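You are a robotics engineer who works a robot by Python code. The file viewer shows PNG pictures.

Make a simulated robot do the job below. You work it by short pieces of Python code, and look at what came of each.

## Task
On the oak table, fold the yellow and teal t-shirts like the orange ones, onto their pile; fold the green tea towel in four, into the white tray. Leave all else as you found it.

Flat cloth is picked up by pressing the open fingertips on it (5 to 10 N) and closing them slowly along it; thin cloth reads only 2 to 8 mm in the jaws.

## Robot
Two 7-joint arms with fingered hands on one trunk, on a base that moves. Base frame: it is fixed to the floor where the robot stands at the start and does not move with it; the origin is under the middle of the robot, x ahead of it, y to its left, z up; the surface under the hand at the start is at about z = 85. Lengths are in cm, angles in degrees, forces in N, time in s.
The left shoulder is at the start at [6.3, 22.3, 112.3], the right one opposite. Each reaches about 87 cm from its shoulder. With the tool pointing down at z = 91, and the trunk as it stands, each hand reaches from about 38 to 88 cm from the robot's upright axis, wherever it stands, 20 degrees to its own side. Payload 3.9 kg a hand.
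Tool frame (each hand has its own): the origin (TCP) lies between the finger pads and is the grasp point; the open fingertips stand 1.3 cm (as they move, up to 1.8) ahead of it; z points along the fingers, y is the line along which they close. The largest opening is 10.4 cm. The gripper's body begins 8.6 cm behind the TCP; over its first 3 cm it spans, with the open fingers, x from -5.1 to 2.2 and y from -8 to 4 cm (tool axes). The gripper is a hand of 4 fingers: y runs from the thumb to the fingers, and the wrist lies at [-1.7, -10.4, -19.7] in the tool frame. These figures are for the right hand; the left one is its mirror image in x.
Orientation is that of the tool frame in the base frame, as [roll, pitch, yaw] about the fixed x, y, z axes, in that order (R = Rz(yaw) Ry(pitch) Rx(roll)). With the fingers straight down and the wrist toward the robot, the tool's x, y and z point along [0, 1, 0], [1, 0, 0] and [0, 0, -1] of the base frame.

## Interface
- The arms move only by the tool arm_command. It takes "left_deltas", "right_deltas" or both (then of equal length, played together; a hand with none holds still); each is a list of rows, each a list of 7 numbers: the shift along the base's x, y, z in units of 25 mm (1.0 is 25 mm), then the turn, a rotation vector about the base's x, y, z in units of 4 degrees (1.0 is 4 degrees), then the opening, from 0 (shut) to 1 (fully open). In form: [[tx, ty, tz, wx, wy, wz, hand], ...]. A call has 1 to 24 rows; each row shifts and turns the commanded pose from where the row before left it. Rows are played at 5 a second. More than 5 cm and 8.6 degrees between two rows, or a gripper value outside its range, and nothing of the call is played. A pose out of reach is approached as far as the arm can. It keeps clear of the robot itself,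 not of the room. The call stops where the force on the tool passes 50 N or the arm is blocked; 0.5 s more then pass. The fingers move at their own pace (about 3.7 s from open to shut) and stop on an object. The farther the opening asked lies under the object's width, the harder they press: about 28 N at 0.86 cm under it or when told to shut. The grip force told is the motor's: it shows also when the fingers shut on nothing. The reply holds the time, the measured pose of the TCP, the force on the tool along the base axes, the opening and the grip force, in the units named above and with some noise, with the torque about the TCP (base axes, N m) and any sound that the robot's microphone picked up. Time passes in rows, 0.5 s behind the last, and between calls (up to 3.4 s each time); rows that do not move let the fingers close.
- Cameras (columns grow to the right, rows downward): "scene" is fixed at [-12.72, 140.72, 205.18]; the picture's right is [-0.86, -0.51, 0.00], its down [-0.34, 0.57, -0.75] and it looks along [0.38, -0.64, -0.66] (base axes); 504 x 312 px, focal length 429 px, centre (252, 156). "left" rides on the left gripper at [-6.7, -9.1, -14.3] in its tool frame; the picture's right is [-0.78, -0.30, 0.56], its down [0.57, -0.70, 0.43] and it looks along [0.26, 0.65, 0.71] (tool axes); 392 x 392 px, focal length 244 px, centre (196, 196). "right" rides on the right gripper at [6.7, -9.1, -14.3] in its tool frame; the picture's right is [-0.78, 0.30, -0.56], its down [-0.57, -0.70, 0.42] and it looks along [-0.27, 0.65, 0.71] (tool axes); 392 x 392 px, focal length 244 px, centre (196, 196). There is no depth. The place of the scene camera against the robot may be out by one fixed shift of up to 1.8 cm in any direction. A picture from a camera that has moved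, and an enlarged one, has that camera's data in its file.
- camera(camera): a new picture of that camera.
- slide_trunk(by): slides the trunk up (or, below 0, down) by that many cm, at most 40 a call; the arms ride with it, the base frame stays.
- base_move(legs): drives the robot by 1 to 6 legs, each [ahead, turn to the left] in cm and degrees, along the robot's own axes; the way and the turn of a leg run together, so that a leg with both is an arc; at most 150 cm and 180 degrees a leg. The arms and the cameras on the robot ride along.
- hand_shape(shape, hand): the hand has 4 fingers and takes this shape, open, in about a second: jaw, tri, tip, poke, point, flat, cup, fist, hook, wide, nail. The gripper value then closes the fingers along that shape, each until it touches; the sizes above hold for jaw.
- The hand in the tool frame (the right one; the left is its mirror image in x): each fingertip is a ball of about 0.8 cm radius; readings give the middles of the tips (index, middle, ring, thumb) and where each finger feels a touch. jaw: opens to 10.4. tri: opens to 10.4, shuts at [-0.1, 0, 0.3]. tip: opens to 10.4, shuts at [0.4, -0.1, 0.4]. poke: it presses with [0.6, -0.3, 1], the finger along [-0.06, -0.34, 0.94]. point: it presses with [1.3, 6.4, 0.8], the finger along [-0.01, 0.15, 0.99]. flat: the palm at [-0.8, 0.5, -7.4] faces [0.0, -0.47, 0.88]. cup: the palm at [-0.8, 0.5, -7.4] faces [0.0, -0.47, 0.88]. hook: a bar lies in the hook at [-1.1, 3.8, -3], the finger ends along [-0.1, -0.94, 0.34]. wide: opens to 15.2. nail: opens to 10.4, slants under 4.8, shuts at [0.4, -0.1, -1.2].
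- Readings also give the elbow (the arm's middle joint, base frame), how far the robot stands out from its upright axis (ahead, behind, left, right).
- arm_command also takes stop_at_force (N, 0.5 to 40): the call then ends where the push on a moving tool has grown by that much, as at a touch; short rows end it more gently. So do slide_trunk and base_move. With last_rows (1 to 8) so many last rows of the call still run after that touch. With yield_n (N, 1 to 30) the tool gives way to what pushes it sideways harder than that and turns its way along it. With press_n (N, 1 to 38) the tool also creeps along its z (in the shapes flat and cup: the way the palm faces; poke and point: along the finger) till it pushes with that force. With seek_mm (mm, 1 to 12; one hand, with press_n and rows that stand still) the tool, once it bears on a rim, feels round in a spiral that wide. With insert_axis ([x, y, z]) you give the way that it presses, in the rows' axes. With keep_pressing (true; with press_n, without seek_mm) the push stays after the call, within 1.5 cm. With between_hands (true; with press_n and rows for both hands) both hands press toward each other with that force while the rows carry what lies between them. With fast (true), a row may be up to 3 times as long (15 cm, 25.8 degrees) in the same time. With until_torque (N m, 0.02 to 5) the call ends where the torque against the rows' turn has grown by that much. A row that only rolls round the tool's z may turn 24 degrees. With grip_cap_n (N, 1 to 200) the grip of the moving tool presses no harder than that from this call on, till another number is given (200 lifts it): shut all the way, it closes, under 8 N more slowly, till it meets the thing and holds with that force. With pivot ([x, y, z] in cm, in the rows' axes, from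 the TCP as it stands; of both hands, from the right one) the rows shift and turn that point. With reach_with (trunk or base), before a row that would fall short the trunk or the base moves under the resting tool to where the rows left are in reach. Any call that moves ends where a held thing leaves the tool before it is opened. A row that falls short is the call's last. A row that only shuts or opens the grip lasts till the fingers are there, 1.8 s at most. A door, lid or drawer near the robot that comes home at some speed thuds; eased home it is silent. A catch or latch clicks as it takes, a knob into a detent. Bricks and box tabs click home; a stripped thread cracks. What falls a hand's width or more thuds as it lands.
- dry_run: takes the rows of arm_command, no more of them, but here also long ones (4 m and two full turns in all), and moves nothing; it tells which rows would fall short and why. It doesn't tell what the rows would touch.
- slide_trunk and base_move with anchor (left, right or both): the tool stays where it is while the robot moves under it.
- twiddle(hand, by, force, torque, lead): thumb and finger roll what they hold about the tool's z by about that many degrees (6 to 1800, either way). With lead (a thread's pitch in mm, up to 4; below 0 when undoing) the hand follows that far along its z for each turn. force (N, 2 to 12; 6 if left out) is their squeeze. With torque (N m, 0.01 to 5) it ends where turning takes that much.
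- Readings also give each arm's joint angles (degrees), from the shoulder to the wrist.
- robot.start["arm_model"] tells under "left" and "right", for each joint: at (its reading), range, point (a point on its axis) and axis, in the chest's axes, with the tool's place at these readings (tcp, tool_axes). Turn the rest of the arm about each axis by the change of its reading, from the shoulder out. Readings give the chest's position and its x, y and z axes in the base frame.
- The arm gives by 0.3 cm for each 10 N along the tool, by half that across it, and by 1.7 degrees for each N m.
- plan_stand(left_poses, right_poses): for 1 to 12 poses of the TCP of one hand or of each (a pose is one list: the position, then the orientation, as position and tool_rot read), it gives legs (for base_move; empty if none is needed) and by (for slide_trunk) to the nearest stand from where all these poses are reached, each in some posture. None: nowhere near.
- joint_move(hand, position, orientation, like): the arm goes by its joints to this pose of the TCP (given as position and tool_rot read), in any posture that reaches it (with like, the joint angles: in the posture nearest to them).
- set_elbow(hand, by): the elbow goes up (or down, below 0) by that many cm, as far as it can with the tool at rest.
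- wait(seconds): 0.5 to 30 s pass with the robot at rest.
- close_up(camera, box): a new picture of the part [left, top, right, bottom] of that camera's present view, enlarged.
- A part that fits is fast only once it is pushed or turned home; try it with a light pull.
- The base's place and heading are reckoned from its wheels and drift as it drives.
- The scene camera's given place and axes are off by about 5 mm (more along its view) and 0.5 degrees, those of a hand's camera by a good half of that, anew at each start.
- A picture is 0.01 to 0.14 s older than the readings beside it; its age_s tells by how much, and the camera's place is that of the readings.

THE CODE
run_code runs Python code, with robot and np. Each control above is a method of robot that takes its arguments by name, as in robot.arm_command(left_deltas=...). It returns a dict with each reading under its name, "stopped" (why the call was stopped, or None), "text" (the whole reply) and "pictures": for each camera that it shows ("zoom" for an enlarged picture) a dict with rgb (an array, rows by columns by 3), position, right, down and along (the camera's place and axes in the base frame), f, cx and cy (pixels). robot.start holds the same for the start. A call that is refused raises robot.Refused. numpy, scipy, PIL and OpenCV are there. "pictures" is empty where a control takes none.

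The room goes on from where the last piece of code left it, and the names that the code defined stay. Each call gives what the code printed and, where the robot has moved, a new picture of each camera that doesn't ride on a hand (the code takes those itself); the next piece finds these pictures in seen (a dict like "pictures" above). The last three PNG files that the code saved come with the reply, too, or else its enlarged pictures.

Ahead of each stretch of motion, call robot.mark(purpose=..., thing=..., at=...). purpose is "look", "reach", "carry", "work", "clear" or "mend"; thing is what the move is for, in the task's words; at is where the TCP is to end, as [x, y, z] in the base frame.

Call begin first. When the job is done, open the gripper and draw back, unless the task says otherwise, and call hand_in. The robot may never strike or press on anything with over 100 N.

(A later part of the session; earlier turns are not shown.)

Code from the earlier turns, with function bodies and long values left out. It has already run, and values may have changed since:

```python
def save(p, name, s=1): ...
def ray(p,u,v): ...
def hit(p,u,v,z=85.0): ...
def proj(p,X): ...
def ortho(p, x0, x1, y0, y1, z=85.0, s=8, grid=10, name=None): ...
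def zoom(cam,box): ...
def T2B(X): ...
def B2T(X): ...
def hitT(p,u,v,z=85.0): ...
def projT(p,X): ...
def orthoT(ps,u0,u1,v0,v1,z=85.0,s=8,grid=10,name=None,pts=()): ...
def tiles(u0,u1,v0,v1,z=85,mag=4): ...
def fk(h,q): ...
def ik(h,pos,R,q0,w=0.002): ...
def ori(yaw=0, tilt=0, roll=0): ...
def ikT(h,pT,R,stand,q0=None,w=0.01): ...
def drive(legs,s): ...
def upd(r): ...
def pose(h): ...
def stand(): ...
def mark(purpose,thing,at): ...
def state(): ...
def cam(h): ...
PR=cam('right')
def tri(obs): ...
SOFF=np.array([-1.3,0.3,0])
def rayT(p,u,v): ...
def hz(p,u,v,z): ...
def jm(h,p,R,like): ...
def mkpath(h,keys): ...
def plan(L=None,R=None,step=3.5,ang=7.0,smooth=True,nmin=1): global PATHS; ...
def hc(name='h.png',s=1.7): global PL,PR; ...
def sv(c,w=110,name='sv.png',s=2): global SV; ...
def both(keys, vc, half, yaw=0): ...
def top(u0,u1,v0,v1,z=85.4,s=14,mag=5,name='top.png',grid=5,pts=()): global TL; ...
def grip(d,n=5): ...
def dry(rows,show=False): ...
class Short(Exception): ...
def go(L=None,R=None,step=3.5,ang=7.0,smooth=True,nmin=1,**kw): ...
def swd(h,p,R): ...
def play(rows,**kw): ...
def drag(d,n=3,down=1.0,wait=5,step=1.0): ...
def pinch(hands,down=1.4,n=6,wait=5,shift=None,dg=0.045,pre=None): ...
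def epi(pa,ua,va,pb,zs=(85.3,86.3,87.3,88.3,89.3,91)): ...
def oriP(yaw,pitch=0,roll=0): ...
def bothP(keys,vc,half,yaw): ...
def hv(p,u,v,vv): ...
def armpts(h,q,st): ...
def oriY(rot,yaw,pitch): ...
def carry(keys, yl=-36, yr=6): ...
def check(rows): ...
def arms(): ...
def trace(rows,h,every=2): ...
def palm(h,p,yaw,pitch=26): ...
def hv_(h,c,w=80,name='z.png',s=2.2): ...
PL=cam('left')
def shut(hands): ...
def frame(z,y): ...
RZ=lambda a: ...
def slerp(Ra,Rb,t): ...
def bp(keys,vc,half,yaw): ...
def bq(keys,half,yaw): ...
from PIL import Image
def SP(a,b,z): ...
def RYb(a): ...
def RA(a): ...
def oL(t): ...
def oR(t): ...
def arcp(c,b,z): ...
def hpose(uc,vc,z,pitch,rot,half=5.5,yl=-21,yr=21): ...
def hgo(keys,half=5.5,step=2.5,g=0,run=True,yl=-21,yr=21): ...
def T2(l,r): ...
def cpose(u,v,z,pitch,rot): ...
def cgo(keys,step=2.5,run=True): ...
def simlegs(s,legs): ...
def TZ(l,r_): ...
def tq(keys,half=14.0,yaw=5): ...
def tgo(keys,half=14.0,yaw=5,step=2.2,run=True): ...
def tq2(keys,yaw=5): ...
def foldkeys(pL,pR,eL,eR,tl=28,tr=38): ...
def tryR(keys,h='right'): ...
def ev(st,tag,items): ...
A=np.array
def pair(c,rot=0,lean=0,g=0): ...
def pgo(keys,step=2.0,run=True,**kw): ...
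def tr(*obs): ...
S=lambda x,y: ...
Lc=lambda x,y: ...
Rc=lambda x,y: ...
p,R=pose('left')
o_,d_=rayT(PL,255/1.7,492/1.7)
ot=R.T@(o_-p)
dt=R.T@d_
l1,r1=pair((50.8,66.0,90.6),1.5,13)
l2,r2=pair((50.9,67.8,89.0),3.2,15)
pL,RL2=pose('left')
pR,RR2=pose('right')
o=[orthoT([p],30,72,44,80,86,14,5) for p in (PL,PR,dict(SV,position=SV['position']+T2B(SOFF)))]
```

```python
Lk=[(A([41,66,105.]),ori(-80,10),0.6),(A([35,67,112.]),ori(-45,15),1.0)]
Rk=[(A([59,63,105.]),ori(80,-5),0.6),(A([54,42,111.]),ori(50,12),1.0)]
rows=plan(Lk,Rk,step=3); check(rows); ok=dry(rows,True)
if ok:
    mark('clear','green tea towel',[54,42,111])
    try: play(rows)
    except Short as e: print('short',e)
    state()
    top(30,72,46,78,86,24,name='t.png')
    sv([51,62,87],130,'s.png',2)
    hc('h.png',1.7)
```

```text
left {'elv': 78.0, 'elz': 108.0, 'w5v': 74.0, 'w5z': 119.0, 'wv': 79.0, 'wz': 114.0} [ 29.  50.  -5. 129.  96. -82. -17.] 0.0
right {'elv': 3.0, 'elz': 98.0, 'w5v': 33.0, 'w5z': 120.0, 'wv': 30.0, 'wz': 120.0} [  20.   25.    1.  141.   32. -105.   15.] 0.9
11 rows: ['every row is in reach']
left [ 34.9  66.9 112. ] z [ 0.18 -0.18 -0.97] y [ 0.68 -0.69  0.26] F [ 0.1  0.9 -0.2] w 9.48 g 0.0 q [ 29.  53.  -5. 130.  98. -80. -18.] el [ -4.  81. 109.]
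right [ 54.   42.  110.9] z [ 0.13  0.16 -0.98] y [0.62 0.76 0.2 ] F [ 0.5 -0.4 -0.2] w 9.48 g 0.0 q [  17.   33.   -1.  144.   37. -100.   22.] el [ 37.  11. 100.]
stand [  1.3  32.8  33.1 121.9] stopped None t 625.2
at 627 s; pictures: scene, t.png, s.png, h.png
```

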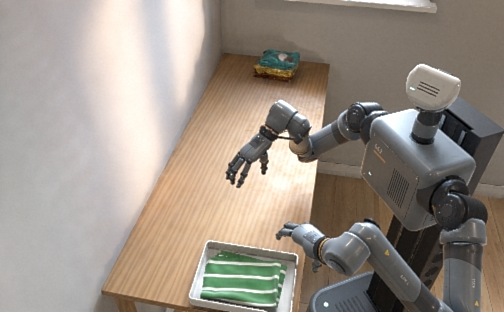

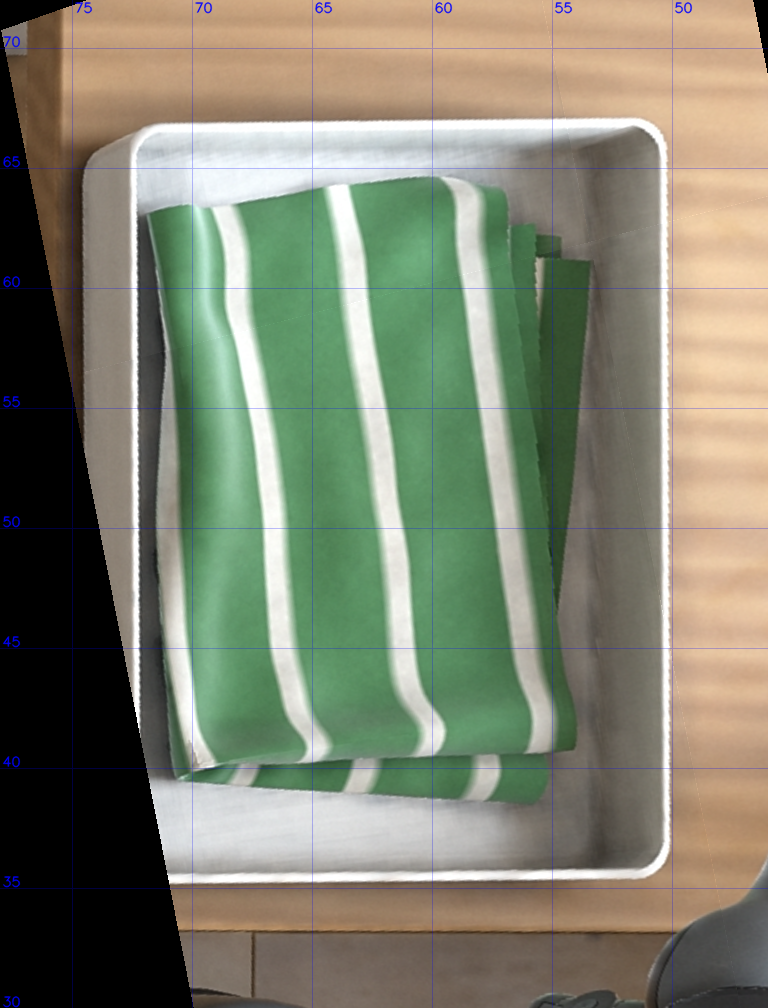

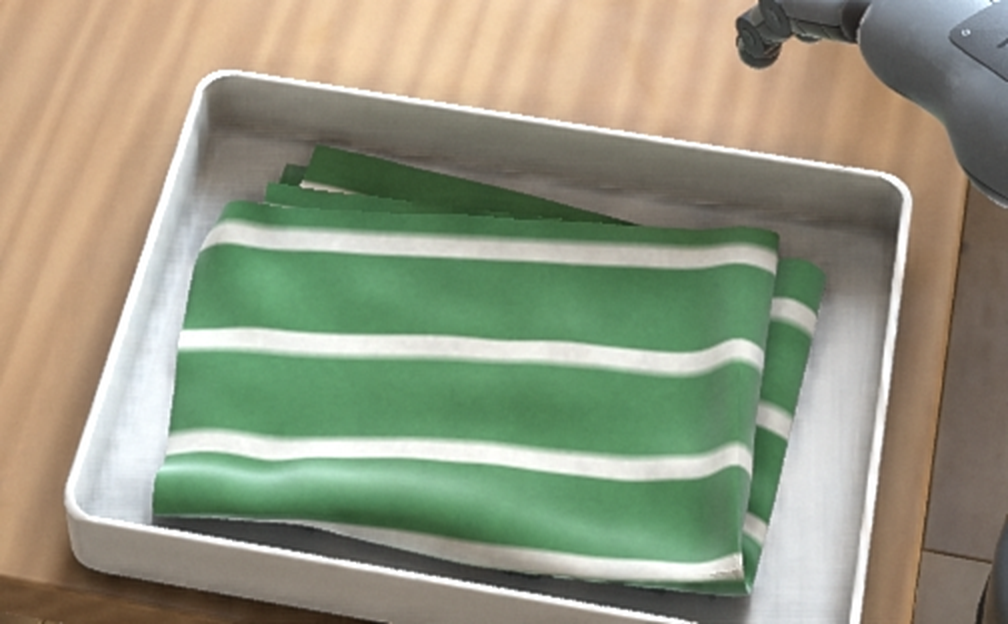

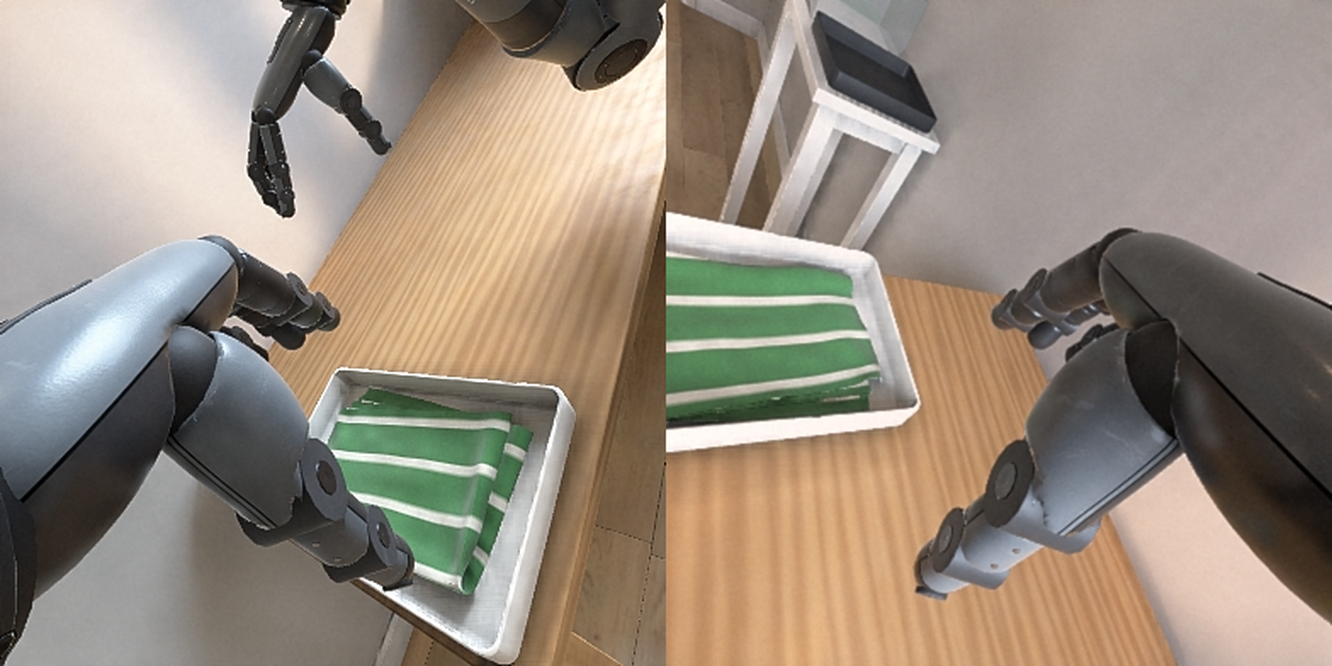

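```python
now=robot.camera(camera='scene')['pictures']['scene']
a=np.array(robot.start['pictures']['scene']['rgb']).astype(np.uint8); b=np.array(now['rgb']).astype(np.uint8)
Image.fromarray(np.hstack([a,b])).resize((1613,499),Image.LANCZOS).save('cmp.png')
z=zoom('scene',[235,38,319,90]); save(z,'pile.png',2)
```

```text
at 630 s; pictures: cmp.png, pile.png
```

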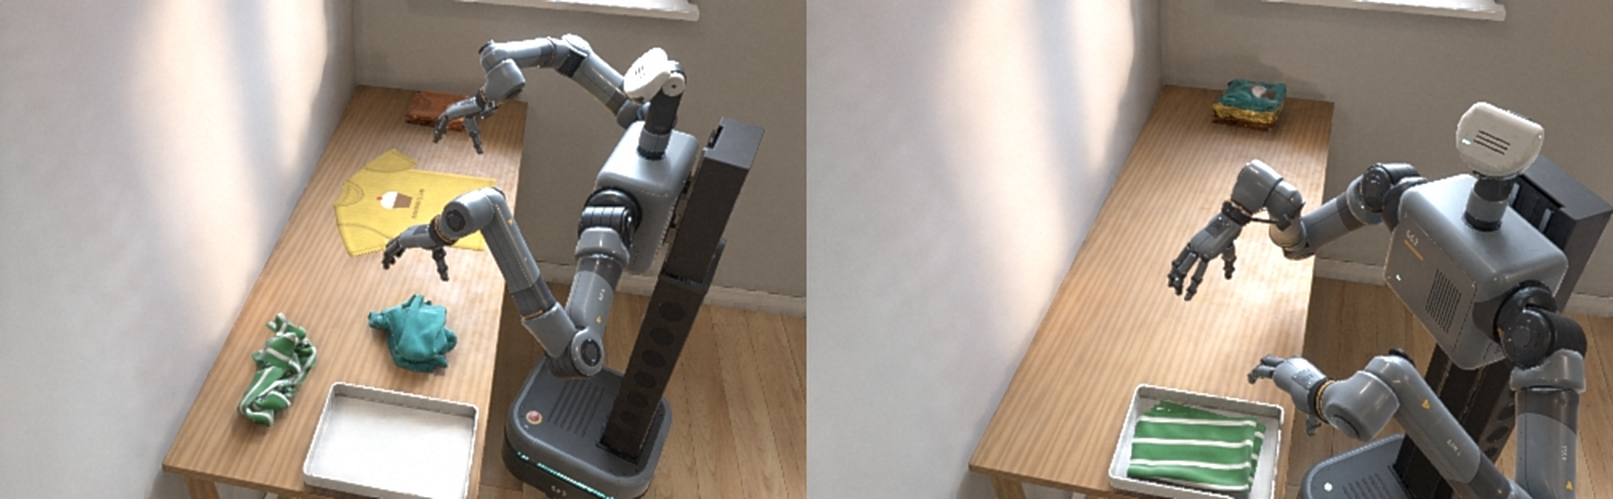

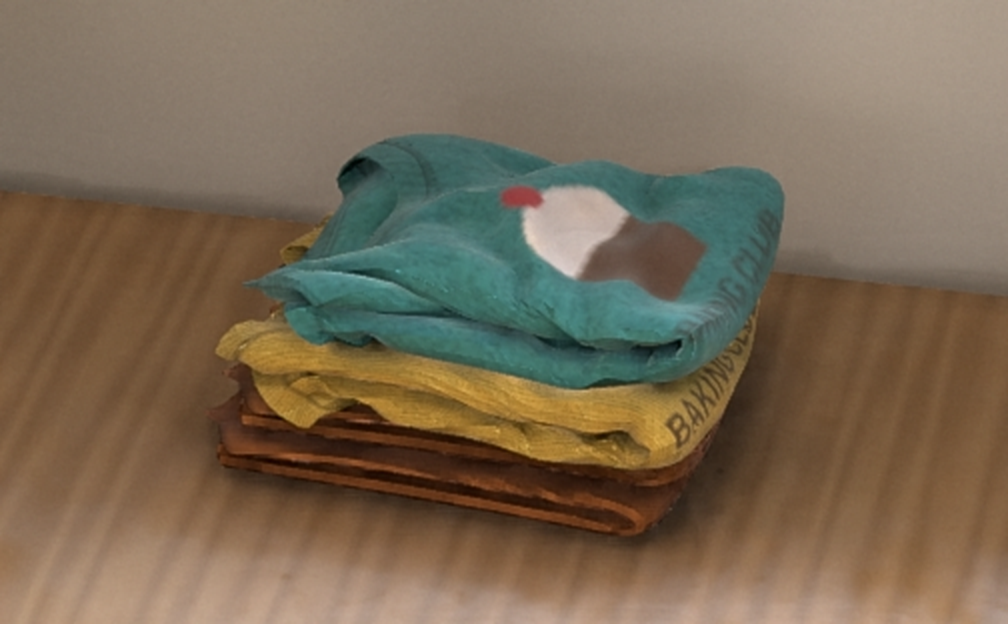

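Request:
hand_in()

```text
Handed in.
```

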